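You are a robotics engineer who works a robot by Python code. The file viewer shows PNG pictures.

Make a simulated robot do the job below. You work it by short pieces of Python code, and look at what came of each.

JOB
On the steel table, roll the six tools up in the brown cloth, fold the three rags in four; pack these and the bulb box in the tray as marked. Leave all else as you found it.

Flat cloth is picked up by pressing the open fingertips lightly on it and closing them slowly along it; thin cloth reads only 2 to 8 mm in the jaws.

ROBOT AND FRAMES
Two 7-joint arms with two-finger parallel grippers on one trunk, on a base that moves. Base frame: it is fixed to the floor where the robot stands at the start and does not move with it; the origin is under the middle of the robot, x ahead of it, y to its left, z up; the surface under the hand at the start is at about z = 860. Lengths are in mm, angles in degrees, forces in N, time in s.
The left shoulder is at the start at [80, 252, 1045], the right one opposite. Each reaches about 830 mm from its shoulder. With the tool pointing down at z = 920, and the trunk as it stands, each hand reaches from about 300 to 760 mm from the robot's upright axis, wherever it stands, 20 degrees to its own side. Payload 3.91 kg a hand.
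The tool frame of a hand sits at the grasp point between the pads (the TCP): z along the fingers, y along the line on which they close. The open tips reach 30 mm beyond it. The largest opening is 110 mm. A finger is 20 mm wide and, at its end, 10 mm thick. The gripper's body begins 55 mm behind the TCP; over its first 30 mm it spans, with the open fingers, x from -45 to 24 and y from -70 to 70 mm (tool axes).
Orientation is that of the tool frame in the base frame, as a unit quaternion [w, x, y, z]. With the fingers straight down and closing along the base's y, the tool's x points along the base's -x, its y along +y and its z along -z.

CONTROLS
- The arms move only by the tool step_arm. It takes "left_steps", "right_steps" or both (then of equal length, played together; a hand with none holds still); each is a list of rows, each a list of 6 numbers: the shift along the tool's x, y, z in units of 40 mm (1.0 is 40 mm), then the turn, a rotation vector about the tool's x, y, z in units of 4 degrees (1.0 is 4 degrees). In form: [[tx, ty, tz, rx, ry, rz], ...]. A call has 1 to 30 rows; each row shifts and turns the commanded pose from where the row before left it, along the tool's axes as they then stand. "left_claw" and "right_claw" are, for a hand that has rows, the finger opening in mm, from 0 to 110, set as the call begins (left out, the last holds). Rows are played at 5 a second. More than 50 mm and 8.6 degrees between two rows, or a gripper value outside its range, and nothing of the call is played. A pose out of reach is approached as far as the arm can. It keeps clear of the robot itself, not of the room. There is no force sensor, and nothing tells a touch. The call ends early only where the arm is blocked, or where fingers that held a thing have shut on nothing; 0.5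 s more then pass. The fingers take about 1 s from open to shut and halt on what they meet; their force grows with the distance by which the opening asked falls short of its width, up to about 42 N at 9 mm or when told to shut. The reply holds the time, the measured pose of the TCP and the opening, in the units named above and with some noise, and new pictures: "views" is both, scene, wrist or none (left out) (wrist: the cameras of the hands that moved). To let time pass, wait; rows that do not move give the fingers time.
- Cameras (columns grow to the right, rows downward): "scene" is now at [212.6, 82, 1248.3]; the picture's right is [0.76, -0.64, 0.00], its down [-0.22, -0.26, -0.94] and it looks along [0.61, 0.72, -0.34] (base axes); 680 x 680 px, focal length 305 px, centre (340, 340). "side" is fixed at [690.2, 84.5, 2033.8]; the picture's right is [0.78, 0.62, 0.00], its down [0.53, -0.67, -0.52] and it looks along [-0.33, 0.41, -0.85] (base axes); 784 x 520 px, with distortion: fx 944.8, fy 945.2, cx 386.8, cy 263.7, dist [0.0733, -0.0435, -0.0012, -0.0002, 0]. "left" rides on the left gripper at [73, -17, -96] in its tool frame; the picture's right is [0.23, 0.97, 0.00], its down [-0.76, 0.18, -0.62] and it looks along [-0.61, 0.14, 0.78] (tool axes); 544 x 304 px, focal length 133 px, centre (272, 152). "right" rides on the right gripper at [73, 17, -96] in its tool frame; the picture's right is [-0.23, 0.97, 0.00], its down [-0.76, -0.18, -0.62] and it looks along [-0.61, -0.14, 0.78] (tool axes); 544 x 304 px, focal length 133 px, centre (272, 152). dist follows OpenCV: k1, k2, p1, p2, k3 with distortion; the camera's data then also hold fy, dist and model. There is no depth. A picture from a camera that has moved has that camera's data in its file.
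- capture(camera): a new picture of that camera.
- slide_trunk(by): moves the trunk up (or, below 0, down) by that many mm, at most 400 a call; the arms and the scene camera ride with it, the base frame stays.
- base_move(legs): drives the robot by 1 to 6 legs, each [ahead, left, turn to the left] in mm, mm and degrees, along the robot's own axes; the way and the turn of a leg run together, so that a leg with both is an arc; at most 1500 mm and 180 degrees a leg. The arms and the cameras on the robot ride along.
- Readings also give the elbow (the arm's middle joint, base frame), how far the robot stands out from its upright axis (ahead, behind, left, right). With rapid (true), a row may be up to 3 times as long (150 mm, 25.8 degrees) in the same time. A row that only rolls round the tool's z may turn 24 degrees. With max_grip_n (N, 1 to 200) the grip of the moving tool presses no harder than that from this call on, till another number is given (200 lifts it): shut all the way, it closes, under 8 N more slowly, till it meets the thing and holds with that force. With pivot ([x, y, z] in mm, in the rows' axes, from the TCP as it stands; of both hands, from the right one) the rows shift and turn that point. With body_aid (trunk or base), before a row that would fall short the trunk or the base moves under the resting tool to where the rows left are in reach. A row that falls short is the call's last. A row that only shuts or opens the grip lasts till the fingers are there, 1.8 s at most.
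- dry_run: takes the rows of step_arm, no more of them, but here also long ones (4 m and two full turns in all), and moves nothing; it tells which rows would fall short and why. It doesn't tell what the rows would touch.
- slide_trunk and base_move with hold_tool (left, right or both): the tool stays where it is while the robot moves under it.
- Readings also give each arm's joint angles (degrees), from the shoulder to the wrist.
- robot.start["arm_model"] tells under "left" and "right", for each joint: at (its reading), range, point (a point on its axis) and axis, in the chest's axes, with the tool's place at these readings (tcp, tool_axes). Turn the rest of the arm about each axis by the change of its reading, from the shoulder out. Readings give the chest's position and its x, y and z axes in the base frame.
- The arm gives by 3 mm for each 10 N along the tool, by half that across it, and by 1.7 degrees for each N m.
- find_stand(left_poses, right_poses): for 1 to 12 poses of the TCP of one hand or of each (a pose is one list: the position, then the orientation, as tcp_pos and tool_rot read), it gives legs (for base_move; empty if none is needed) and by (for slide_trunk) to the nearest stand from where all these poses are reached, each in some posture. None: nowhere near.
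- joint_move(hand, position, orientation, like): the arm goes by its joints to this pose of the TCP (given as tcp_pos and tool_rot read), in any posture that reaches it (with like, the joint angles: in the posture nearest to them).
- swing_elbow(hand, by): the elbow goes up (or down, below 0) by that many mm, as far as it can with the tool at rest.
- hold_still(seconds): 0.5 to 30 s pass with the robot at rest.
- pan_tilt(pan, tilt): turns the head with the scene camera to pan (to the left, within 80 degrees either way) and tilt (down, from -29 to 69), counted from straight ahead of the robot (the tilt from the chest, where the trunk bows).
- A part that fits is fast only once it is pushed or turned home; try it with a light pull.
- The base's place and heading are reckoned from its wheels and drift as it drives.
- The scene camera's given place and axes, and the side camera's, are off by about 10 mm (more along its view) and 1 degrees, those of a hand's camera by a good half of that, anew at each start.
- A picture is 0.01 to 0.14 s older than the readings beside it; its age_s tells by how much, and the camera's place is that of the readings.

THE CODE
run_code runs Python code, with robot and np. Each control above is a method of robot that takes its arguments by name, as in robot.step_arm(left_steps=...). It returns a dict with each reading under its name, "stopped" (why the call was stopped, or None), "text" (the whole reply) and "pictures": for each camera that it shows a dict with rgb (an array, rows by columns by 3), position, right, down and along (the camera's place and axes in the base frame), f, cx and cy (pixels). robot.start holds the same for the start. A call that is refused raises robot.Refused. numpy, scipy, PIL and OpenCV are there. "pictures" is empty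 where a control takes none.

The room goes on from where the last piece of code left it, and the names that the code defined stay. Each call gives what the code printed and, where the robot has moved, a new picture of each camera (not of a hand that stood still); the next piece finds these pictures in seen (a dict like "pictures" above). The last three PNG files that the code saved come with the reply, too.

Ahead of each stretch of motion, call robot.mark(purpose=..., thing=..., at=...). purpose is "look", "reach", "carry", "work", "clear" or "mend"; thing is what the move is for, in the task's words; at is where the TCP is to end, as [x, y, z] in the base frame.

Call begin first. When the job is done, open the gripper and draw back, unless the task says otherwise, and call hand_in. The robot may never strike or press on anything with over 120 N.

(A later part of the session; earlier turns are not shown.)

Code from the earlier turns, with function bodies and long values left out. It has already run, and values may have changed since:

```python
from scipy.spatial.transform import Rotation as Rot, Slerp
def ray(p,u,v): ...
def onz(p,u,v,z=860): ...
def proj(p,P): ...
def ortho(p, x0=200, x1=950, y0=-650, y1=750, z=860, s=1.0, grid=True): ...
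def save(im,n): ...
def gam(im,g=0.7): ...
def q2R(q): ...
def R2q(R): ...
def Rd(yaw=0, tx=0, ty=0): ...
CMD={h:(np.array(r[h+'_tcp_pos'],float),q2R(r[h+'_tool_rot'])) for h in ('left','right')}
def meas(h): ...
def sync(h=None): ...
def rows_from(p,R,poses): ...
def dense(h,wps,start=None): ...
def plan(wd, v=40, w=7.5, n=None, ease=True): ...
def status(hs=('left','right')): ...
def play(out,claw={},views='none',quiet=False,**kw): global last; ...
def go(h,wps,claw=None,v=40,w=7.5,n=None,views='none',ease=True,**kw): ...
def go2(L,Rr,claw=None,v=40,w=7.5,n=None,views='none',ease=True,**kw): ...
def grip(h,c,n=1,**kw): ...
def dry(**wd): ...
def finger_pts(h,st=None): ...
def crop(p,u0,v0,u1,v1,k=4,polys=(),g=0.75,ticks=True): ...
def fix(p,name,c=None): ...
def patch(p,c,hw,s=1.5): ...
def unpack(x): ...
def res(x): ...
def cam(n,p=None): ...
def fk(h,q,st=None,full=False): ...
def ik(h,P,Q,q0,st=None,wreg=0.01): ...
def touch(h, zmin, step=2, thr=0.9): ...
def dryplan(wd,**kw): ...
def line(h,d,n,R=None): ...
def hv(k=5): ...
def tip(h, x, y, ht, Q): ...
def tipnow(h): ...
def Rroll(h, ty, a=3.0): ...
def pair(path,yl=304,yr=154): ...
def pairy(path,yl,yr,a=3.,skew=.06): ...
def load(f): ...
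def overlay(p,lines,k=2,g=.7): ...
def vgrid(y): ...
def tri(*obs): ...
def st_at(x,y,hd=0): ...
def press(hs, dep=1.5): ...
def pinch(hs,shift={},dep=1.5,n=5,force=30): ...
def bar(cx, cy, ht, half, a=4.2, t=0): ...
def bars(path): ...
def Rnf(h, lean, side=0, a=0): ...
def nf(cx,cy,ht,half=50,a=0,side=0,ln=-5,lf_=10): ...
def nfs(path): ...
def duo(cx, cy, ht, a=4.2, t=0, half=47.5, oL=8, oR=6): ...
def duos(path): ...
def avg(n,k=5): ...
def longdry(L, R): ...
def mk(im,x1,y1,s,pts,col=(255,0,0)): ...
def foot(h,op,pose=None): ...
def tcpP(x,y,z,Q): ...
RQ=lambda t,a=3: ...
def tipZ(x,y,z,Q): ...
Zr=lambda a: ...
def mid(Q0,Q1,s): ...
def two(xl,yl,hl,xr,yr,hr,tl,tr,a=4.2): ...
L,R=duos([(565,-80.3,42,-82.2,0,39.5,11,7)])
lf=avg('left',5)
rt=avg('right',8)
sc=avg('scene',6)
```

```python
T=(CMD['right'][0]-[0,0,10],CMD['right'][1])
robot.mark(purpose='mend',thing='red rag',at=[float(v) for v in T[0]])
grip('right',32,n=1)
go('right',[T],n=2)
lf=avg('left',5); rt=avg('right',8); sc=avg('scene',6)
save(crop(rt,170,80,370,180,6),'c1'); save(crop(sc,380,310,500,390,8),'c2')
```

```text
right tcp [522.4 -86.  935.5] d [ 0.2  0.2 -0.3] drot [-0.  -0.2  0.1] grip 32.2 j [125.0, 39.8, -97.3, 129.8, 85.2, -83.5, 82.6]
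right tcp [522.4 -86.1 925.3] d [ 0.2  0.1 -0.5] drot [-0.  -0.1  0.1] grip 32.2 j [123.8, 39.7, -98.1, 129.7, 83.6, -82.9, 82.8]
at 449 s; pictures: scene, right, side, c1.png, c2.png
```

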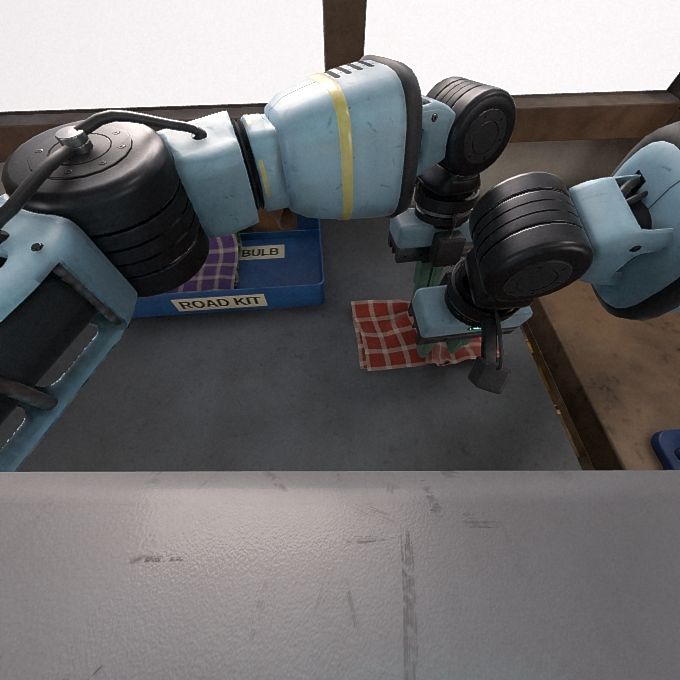

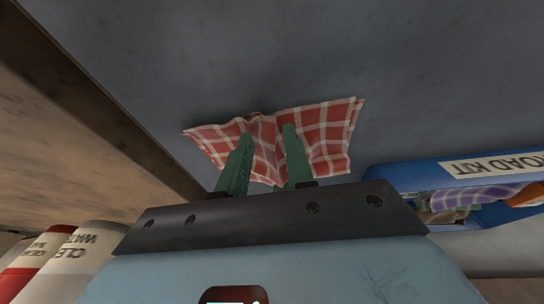

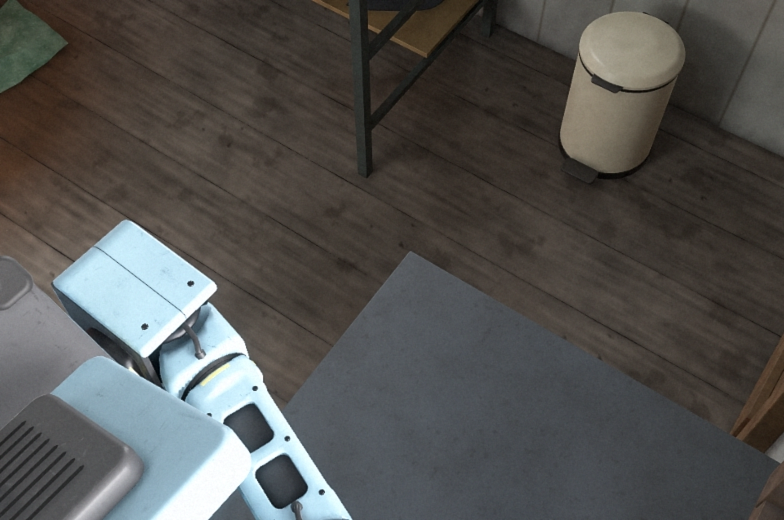

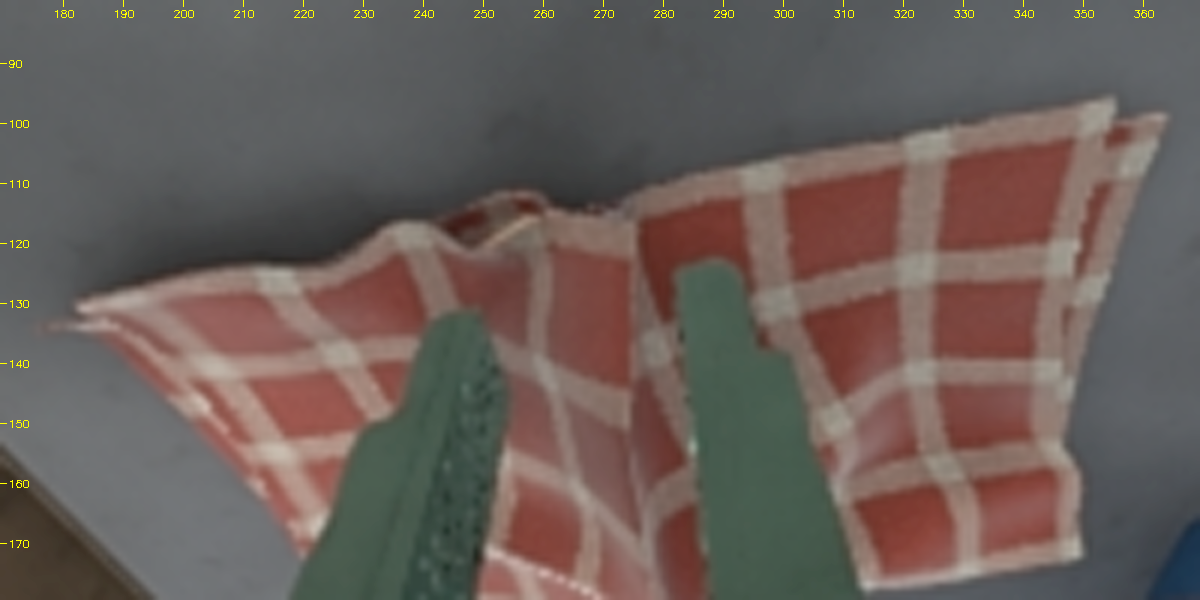

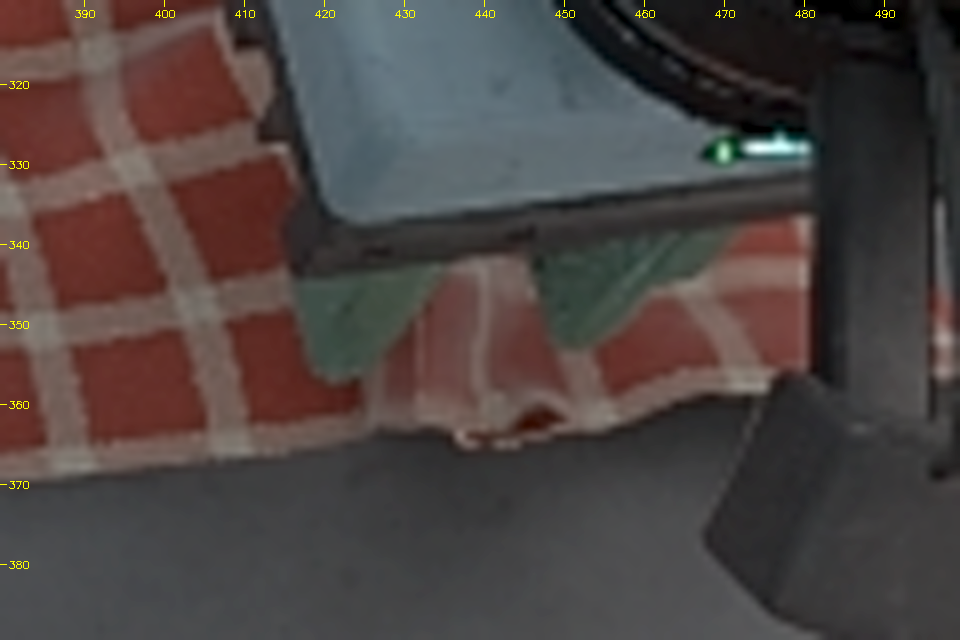

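```python
def onx(p,u,v,x):
    d=ray(p,u,v); return p['position']+d*(x-p['position'][0])/d[0]
print('flat stripe7',onz(rt,322,124,866),onz(rt,345,122,866),'hem',onz(rt,324,101,866))
for nm,u,v,x in [('apex s7',274,149,529),('flank5 s7',259,141,530),('stripe3 s7',278,138,528),('stripe2',298,130,528),('apex hem',274,115,501),('stripe6 s7',242,137,532)]:
    print(nm,np.round(onx(rt,u,v,x)))
print('tri apex hem',tri((sc,432,363.5),(rt,274.5,115)),'s5',tri((sc,440,362.5),(rt,259,116)),'s3',tri((sc,425.5,364),(rt,274,113)))
print('tips',[np.round(np.mean(f,0)) for f in foot('right',32)], [np.round(proj(rt,np.array(f)),0).tolist() for f in foot('right',32)])
```

```text
flat stripe7 [537.32 -20.3  866.  ] [536.99   7.34 866.  ] hem [507.79 -23.52 866.  ]
apex s7 [529. -80. 913.]
flank5 s7 [530. -96. 898.]
stripe3 s7 [528. -76. 898.]
stripe2 [528. -53. 887.]
apex hem [501. -78. 898.]
stripe6 s7 [ 532. -116.  887.]
tri apex hem (array([498.41, -77.09, 900.62]), [array([ 0.2, -0.9]), array([ 0.3, -1.5])]) s5 (array([504.93, -92.27, 889.44]), [array([ 0.2, -0.6]), array([ 0.2, -1. ])]) s3 (array([512.63, -77.78, 870.39]), [array([ 0.3, -1.2]), array([ 0.3, -1.7])])
tips [array([523., -65., 896.]), array([ 529., -106.,  896.])] [[[285.0, 141.0], [282.0, 124.0], [292.0, 122.0], [294.0, 139.0]], [[256.0, 146.0], [251.0, 130.0], [241.0, 132.0], [248.0, 147.0]]]
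at 449 s; pictures: none, as the robot has not moved
```

```python
T=(CMD['right'][0]+[0,1,-13],CMD['right'][1])
robot.mark(purpose='mend',thing='red rag',at=[float(v) for v in T[0]])
go('right',[T],n=2)
play({'right':[T]*3},{'right':0},max_grip_n=7,quiet=True)
grip('right',0,n=1,max_grip_n=30)
lf=avg('left',5); rt=avg('right',8); sc=avg('scene',6)
save(crop(rt,170,80,370,180,6),'c1'); save(crop(sc,380,310,500,390,8),'c2')
```

```text
right tcp [522.9 -84.9 911.9] d [ 0.7  0.3 -0.9] drot [-0.  -0.2  0.1] grip 32.2 j [122.3, 39.3, -99.1, 129.5, 81.3, -82.1, 83.2]
right tcp [522.9 -84.9 912.2] d [ 0.7  0.3 -0.6] drot [-0.  -0.2  0.1] grip 3.2 j [122.3, 39.4, -99.0, 129.5, 81.4, -82.1, 83.1]
at 453 s; pictures: scene, right, side, c1.png, c2.png
```

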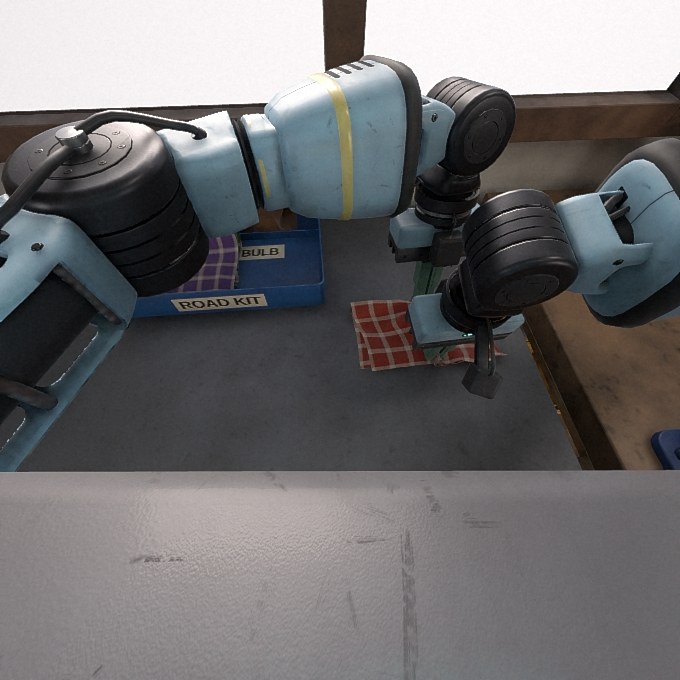

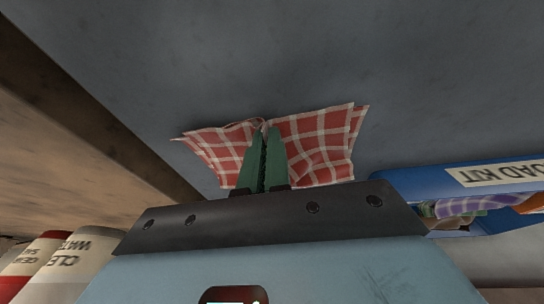

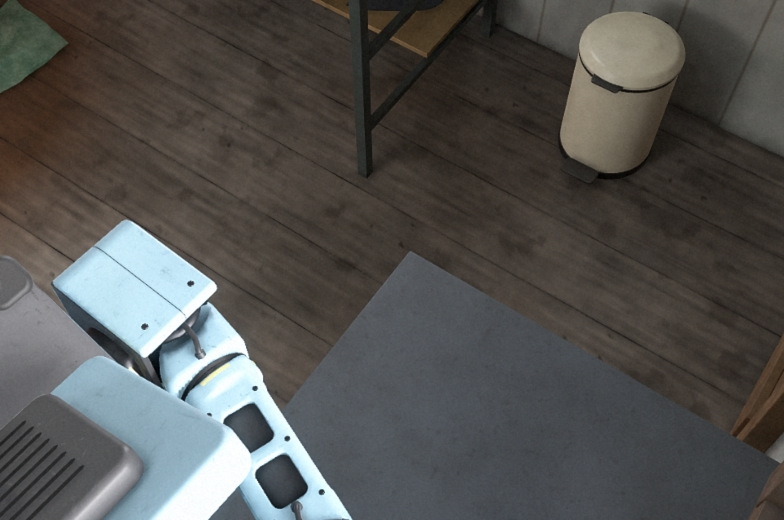

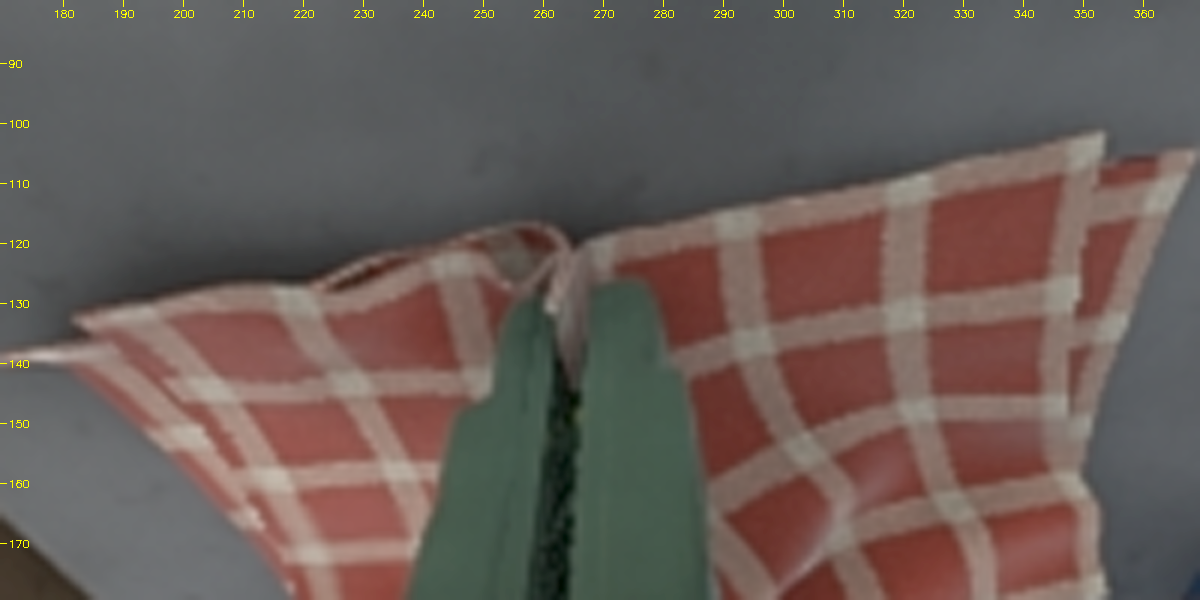

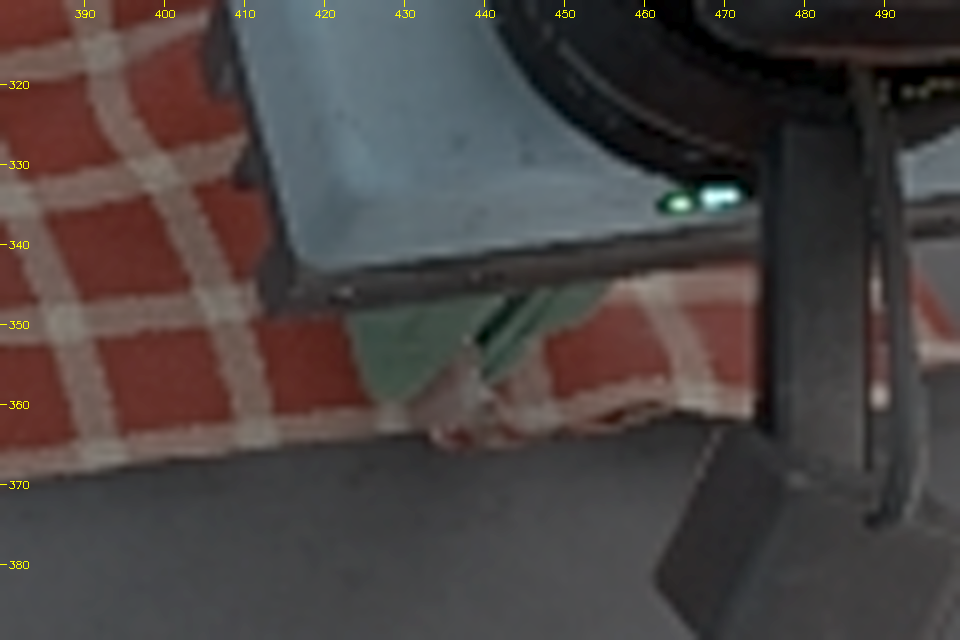

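```python
def duo2(cx,cy,ht,a,t,oL,oR,dz,dx,half=39.5):
    l,r=duo(cx,cy,ht,a,t,half,oL,oR)
    return l,(r[0]+Zr(a).apply([dx,0,0])+[0,0,dz],r[1])
def duos2(path):
    B_=[duo2(*p) for p in path]; return [b[0] for b in B_],[b[1] for b in B_]
L,R=duos2([(565,-80,80,-82.2,0,11,7,-15,0),(566,-66,126,-70,0,10,8,-12,0),(572,-10,152,-35,0,9,9,-11,0),(578,58,164,4.2,0,9,9,-11,0)])
ok=dryplan({'left':L,'right':R},v=22,w=6)
print(len(plan({'left':L,'right':R},v=22,w=6)['left']))
```

```text
dry: every row is in reach
19
at 453 s; pictures: scene, side
```

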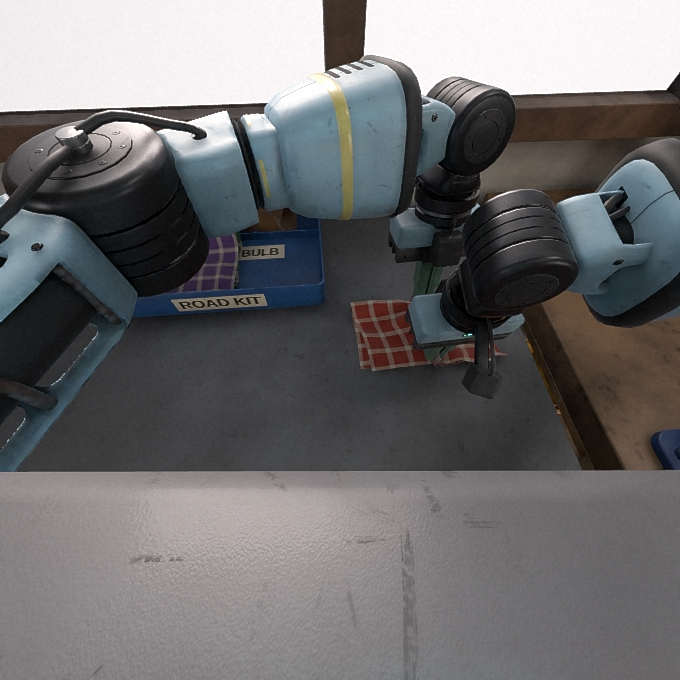

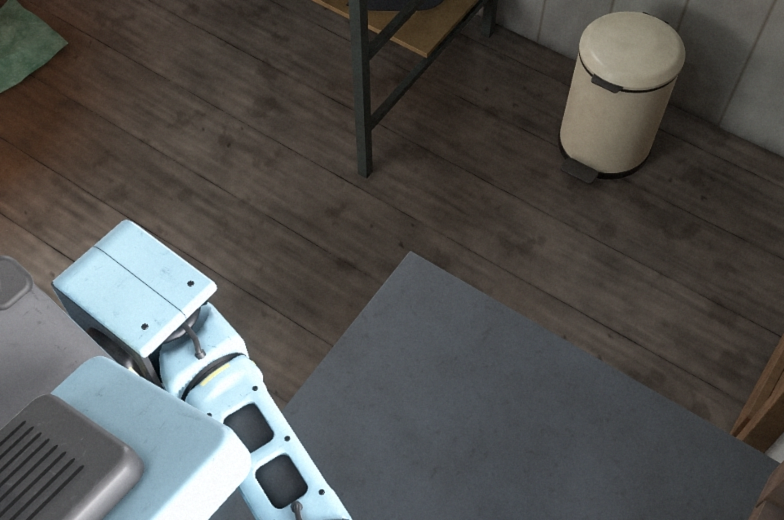

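```python
robot.mark(purpose='work',thing='red rag',at=[float(v) for v in L[-1][0]])
go2(L,R,v=22,w=6)
lf=avg('left',5); rt=avg('right',5); sc=avg('scene',5)
save(np.hstack([crop(lf,210,50,330,170,6),crop(rt,210,50,330,170,6)]),'c1'); save(crop(sc,240,200,440,380,5),'c2')
```

```text
left tcp [ 575.1  102.2 1050.9] d [ 0.3  0.1 -0.2] drot [-0.1  0.3 -0.1] grip 2.0 j [132.6, 27.7, -87.7, 106.4, 106.4, -85.9, -6.4]
right tcp [ 581.6   14.4 1046.3] d [ 0.4  0.5 -0.3] drot [0.  0.1 0.1] grip 3.2 j [127.6, 23.3, -82.9, 102.4, 103.4, -90.0, -13.6]
at 458 s; pictures: scene, right, left, side, c1.png, c2.png
```

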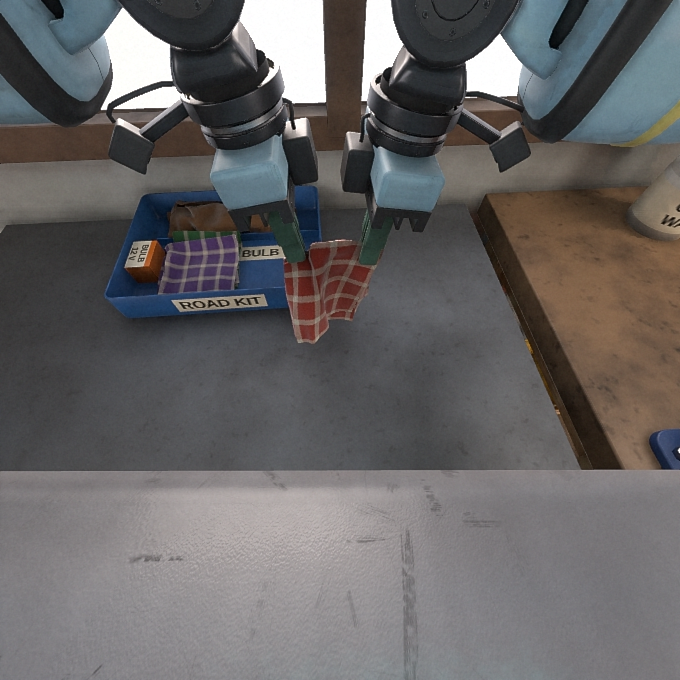

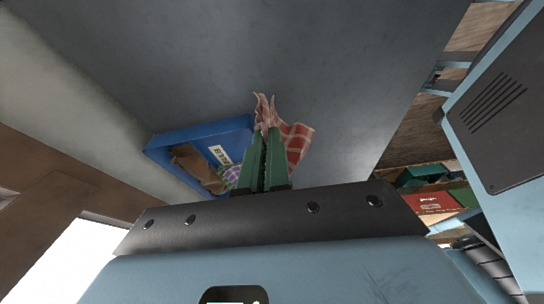

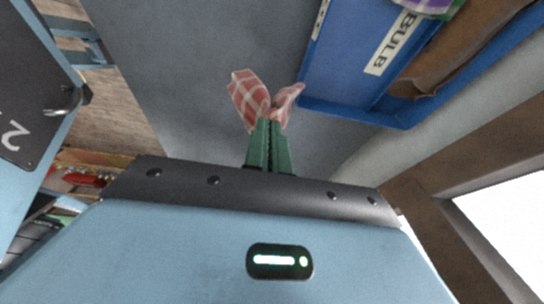

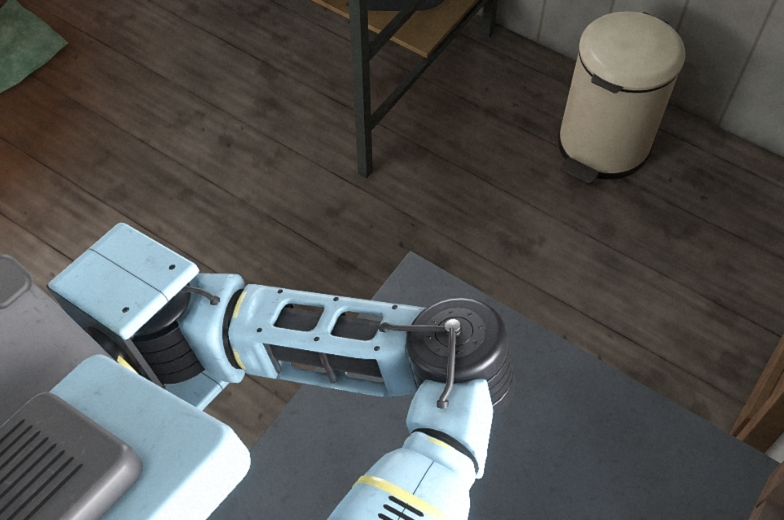

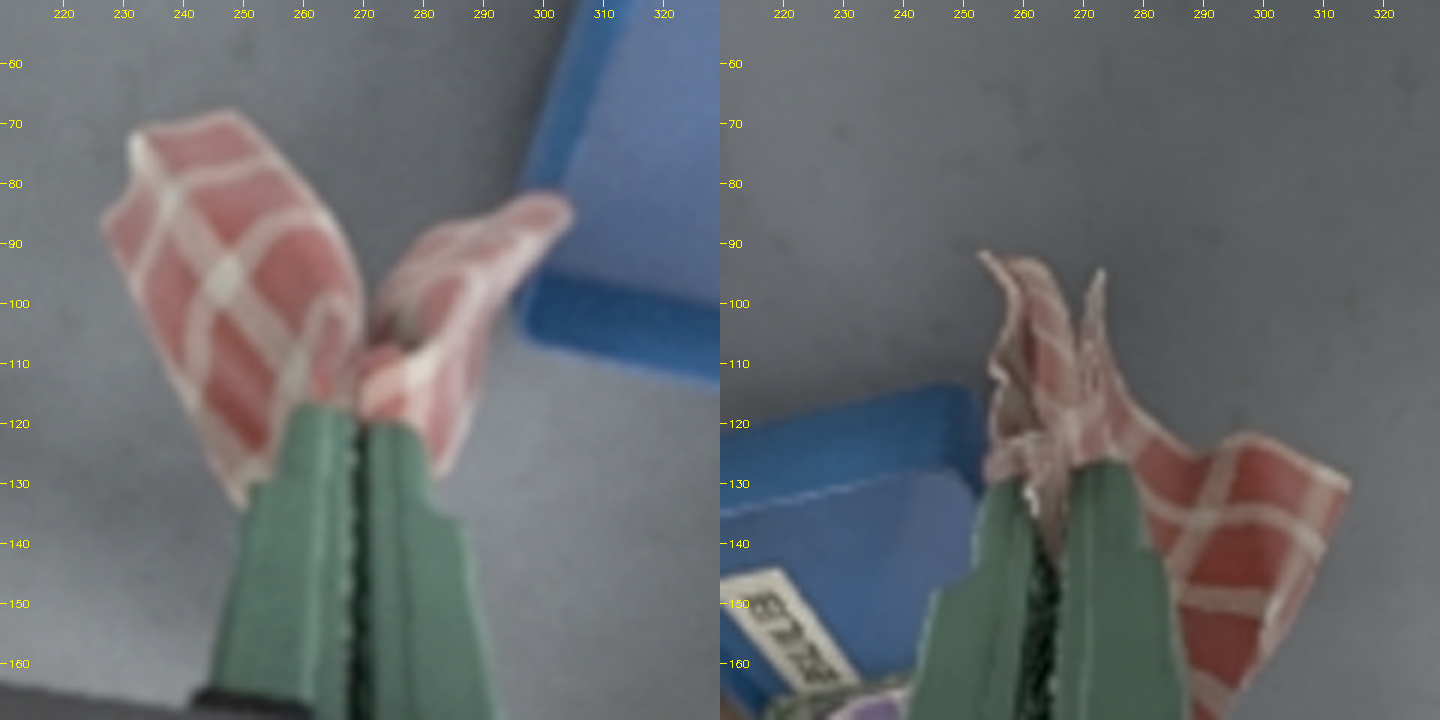

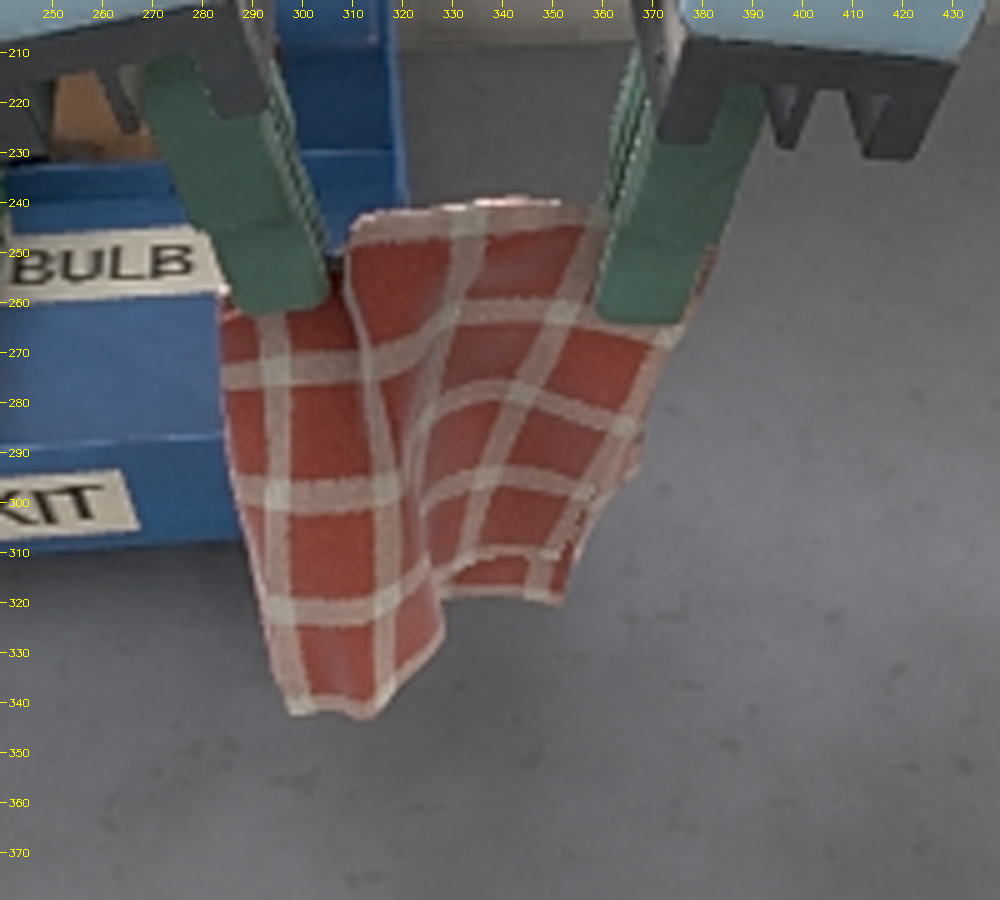

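```python
l,r=duo2(578,58,164,4.2,0,8,8,-11,0,half=49.5)
robot.mark(purpose='work',thing='red rag',at=[float(v) for v in l[0]])
go2([l],[r],n=3)
lf=avg('left',5); rt=avg('right',5); sc=avg('scene',5)
save(np.hstack([crop(lf,210,50,330,170,6),crop(rt,210,50,330,170,6)]),'c1'); save(crop(sc,240,200,440,380,5),'c2')
```

```text
left tcp [ 574.3  110.4 1051.3] d [ 0.2 -1.1  0.1] drot [-0.4 -0.   0. ] grip 2.0 j [132.8, 28.7, -87.7, 107.2, 106.3, -86.7, -6.5]
right tcp [ 581.9    6.  1046.4] d [-0.   1.5 -0.3] drot [0.3 0.2 0. ] grip 3.2 j [127.7, 24.3, -82.9, 102.9, 103.5, -90.7, -13.9]
at 461 s; pictures: scene, right, left, side, c1.png, c2.png
```

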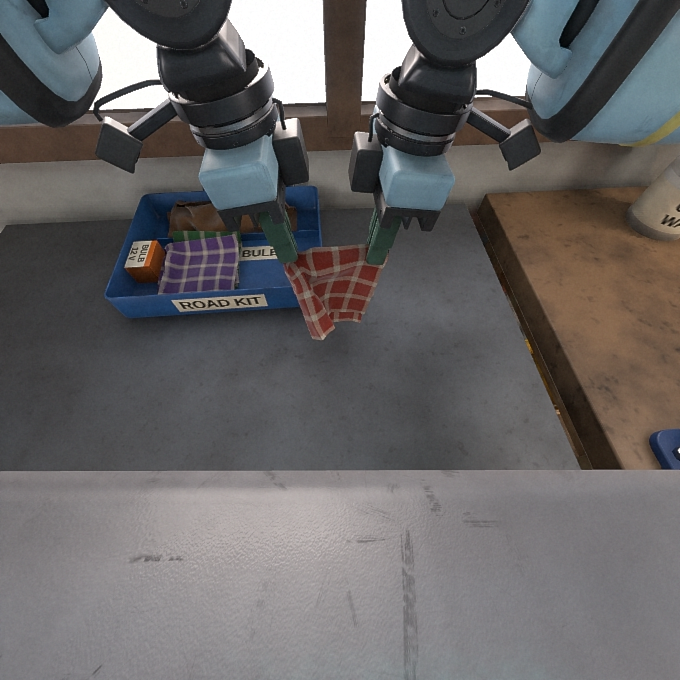

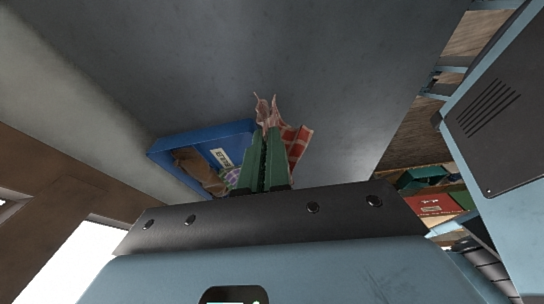

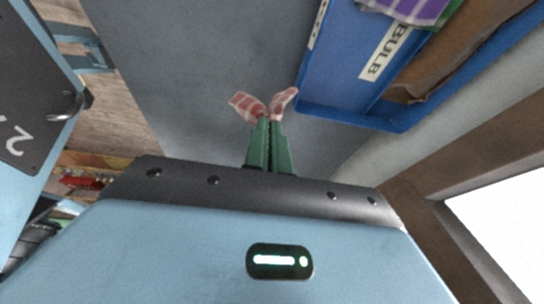

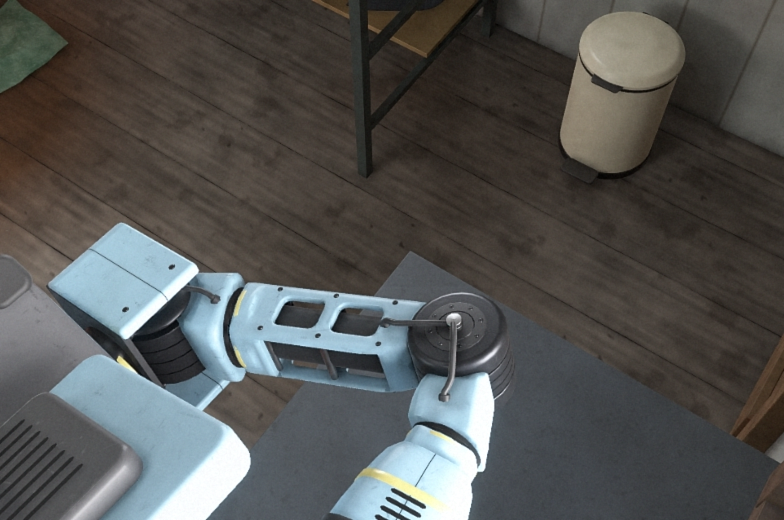

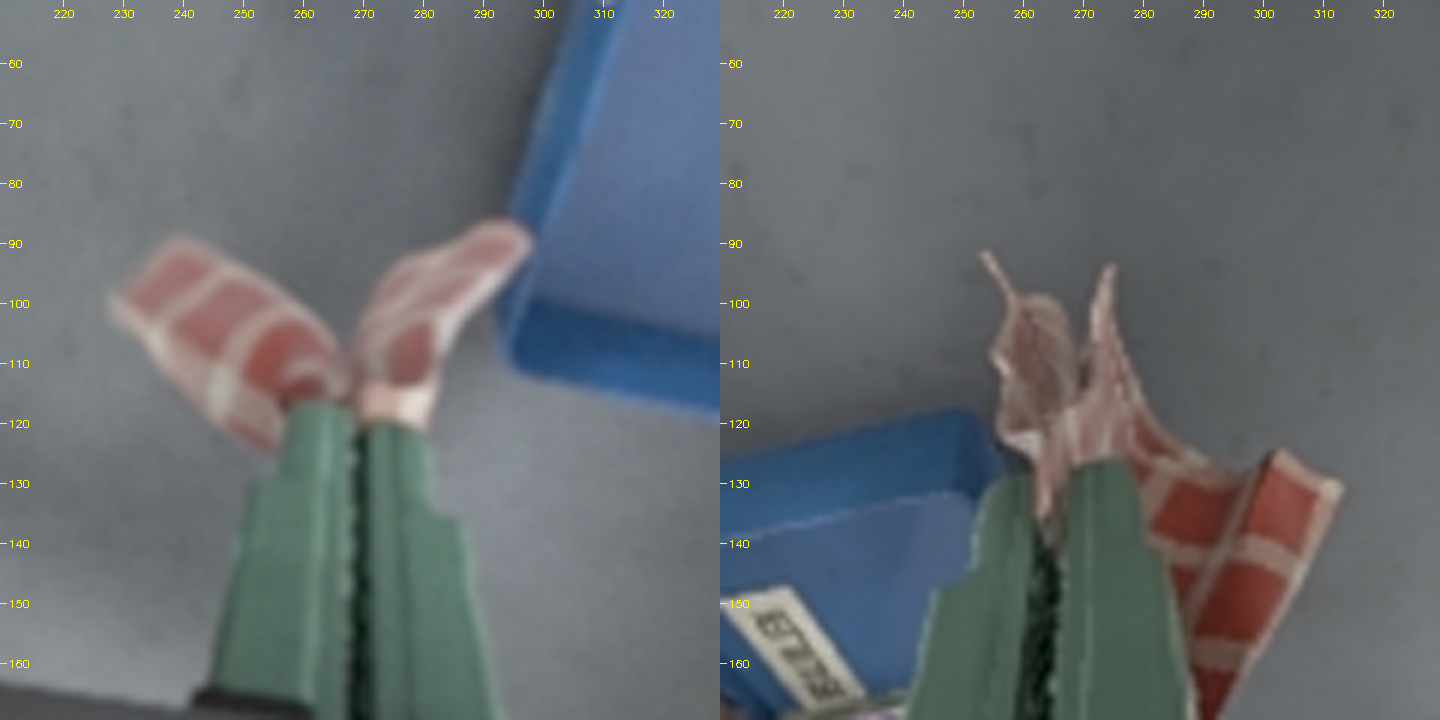

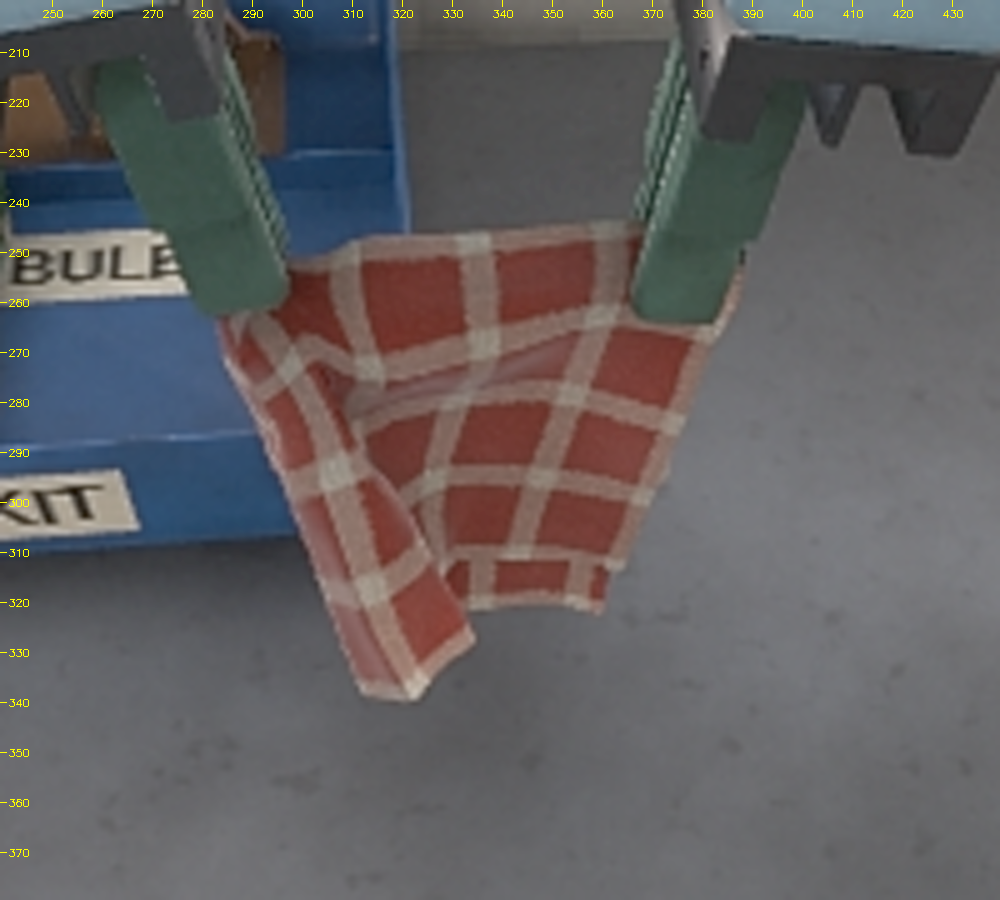

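```python
l,r=duo2(578,58,164,4.2,0,4,9,-14,0,half=41.5)
robot.mark(purpose='mend',thing='red rag',at=[float(v) for v in l[0]])
if dryplan({'left':[l],'right':[r]},n=3):
    go2([l],[r],n=3)
    lf=avg('left',5); rt=avg('right',5); sc=avg('scene',5)
    save(np.hstack([crop(lf,210,50,330,170,6),crop(rt,210,50,330,170,6)]),'c1'); save(crop(sc,240,200,440,380,5),'c2')
```

```text
dry: every row is in reach
left tcp [ 575.1  101.7 1050.8] d [ 0.3  0.2 -0.6] drot [ 0.1 -0.2 -0.1] grip 2.0 j [133.9, 24.8, -89.0, 104.7, 106.3, -89.8, -5.5]
right tcp [ 582.5   12.3 1043.5] d [ 1.1  0.4 -0.1] drot [-0.2  0.1 -0. ] grip 3.2 j [127.1, 23.7, -82.8, 102.6, 103.0, -90.0, -13.5]
at 463 s; pictures: scene, right, left, side, c1.png, c2.png
```

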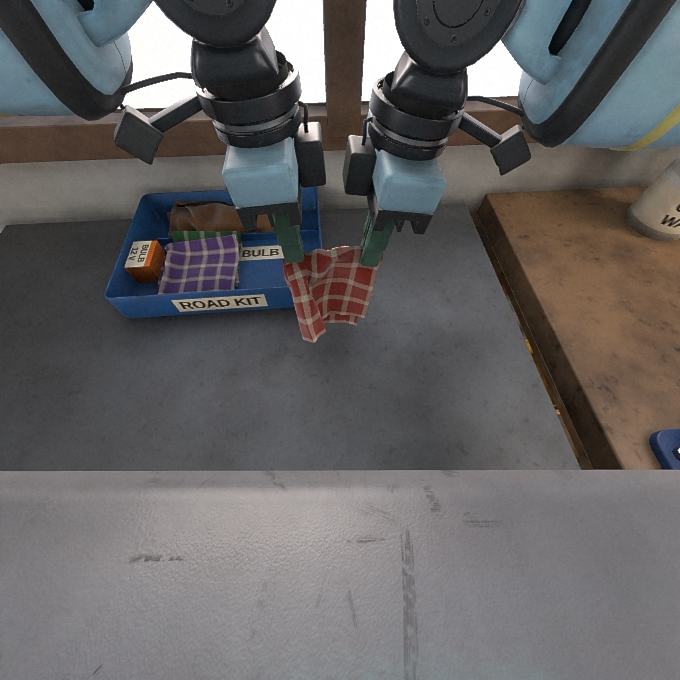

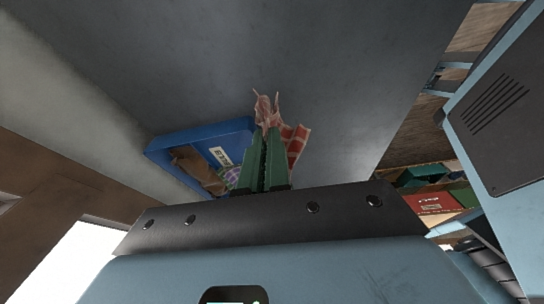

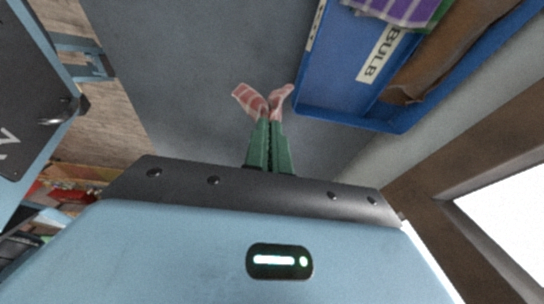

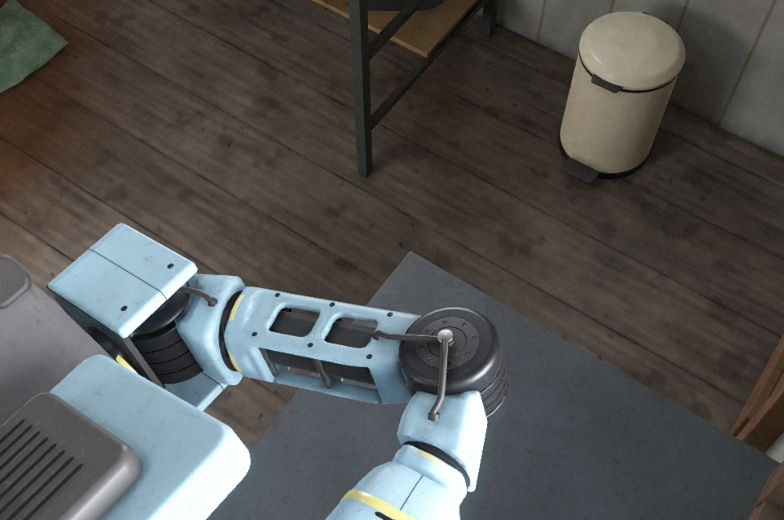

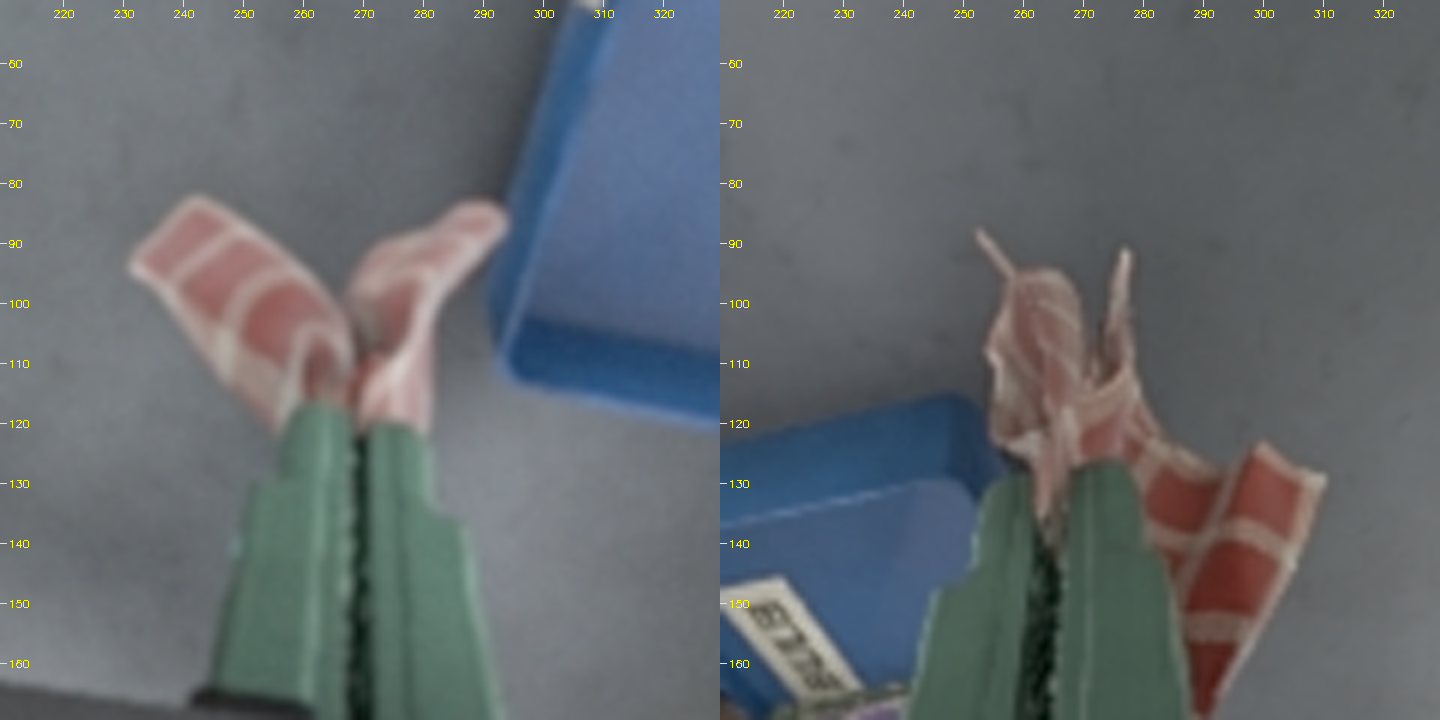

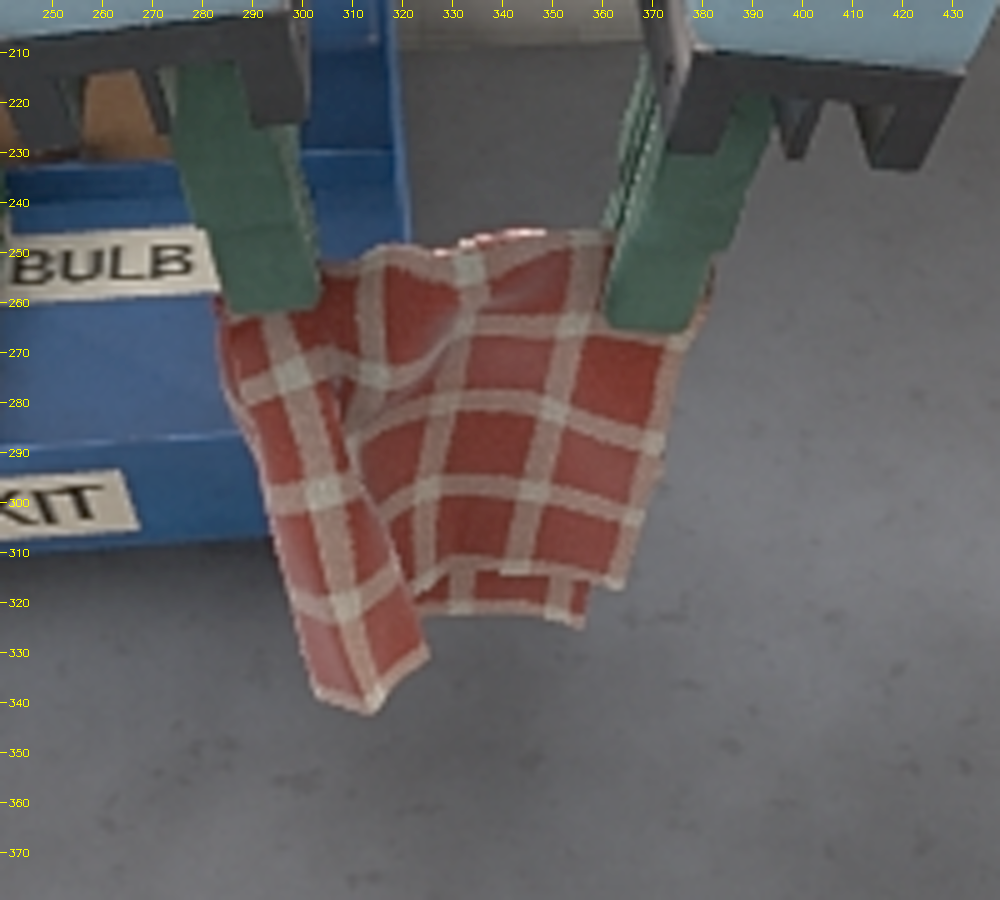

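```python
print('tips',tipnow('left'),tipnow('right'))
for nm,u,v in [('far tip',293,86),('far tip2',288,83),('far knee',275,90),('far knee2',269,96),('near a',242,82),('near b',231,94),('near c',257,90)]:
    print(nm,np.round(onz(lf,u,v,922)))
for nm,u,v in [('far outer corner',253,88),('far2',258,95),('far3',268,96),('near corner',277,91),('n1',285,126),('n2',294,128),('n3',299,123.5),('n4',310,129)]:
    print(nm,np.round(onz(rt,u,v,922)))
print(tri((sc,313,342),(lf,231,94),(rt,310,129)))
print(tri((sc,302,338),(lf,242,82)))
print(tri((sc,325,330),(rt,299,123.5)))
```

```text
tips [575.34  99.67 163.37] [582.12  16.9  149.86]
far tip [609. 119. 922.]
far tip2 [600. 121. 922.]
far knee [584. 105. 922.]
far knee2 [578.  93. 922.]
near a [533. 102. 922.]
near b [518.  79. 922.]
near c [557.  97. 922.]
far outer corner [601.   1. 922.]
far2 [597.  12. 922.]
far3 [582.  16. 922.]
near corner [568.  10. 922.]
n1 [561.  75. 922.]
n2 [545.  82. 922.]
n3 [535.  74. 922.]
n4 [515.  89. 922.]
(array([517.2 ,  83.11, 928.42]), [array([ 0.8, -1.5]), array([-1.1, -1.4]), array([-0.2, -0.5])])
(array([530.68,  99.97, 913.34]), [array([ 0.8, -0.5]), array([-0.3, -0.9])])
(array([535.68,  69.49, 926.31]), [array([-0.5, -0.5]), array([ 0.3, -0.5])])
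at 463 s; pictures: none, as the robot has not moved
```

```python
def roll_pair(l,r,deg,piv,shift=(0,0,0),a=4.2):
    Rr=Rot.from_rotvec(Zr(a).apply([-deg,0,0]),degrees=True); piv=np.array(piv,float)
    return [(piv+Rr.apply(p-piv)+np.array(shift,float),Rr*Q) for p,Q in (l,r)]
l0,r0_=duo2(578,58,164,4.2,0,6,9,-11,0,half=40)
piv=[578,58,1021]
for deg in (25,35,45):
    l,r=roll_pair(l0,r0_,deg,piv,(0,0,8))
    print(deg,np.round(l[0]),np.round(r[0]))
    dryplan({'left':[l],'right':[r]},v=20,w=6)
```

```text
25 [ 574.  110. 1038.] [ 580.   28. 1071.]
dry: every row is in reach
35 [ 574.  111. 1029.] [ 580.   36. 1076.]
dry: every row is in reach
45 [ 574.  110. 1020.] [ 579.   45. 1079.]
dry: every row is in reach
at 463 s; pictures: scene, side
```

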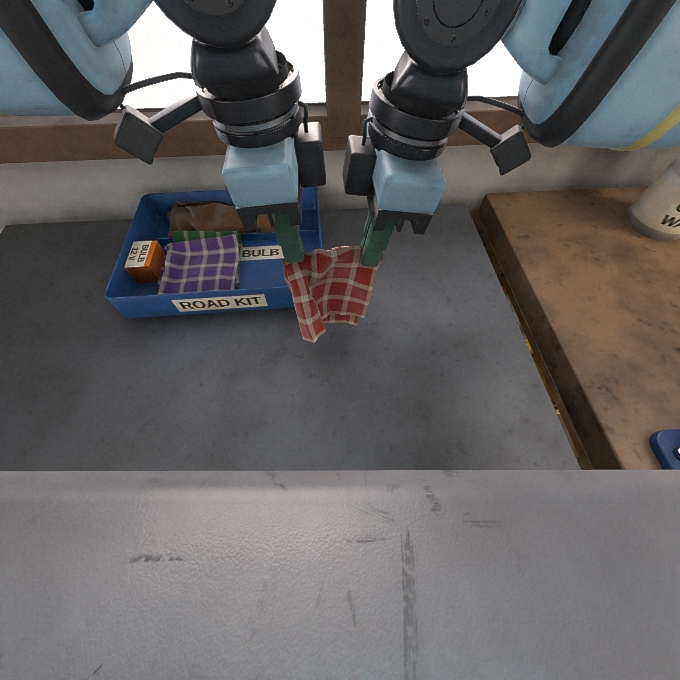

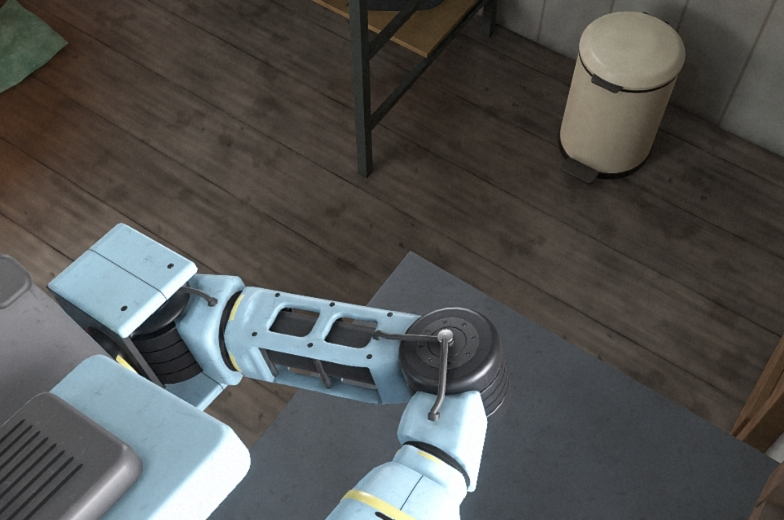

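```python
l,r=roll_pair(l0,r0_,35,piv,(0,0,8))
robot.mark(purpose='mend',thing='red rag',at=[float(v) for v in l[0]])
go2([l],[r],v=20,w=7)
lf=avg('left',5); rt=avg('right',5); sc=avg('scene',5)
save(np.hstack([crop(lf,210,20,330,170,6),crop(rt,210,20,330,170,6)]),'c1'); save(crop(sc,240,200,440,380,5),'c2')
```

```text
left tcp [ 574.3  110.7 1029.4] d [0.2 0.1 0.3] drot [ 0.1 -0.  -0. ] grip 2.0 j [117.5, 45.5, -80.2, 118.0, 104.2, -58.7, -15.3]
right tcp [ 579.8   35.9 1075.7] d [ 0.2 -0.2  0.1] drot [-0.  -0.1 -0.1] grip 3.2 j [147.8, -0.2, -104.3, 84.3, 114.3, -105.5, -16.3]
at 465 s; pictures: scene, right, left, side, c1.png, c2.png
```

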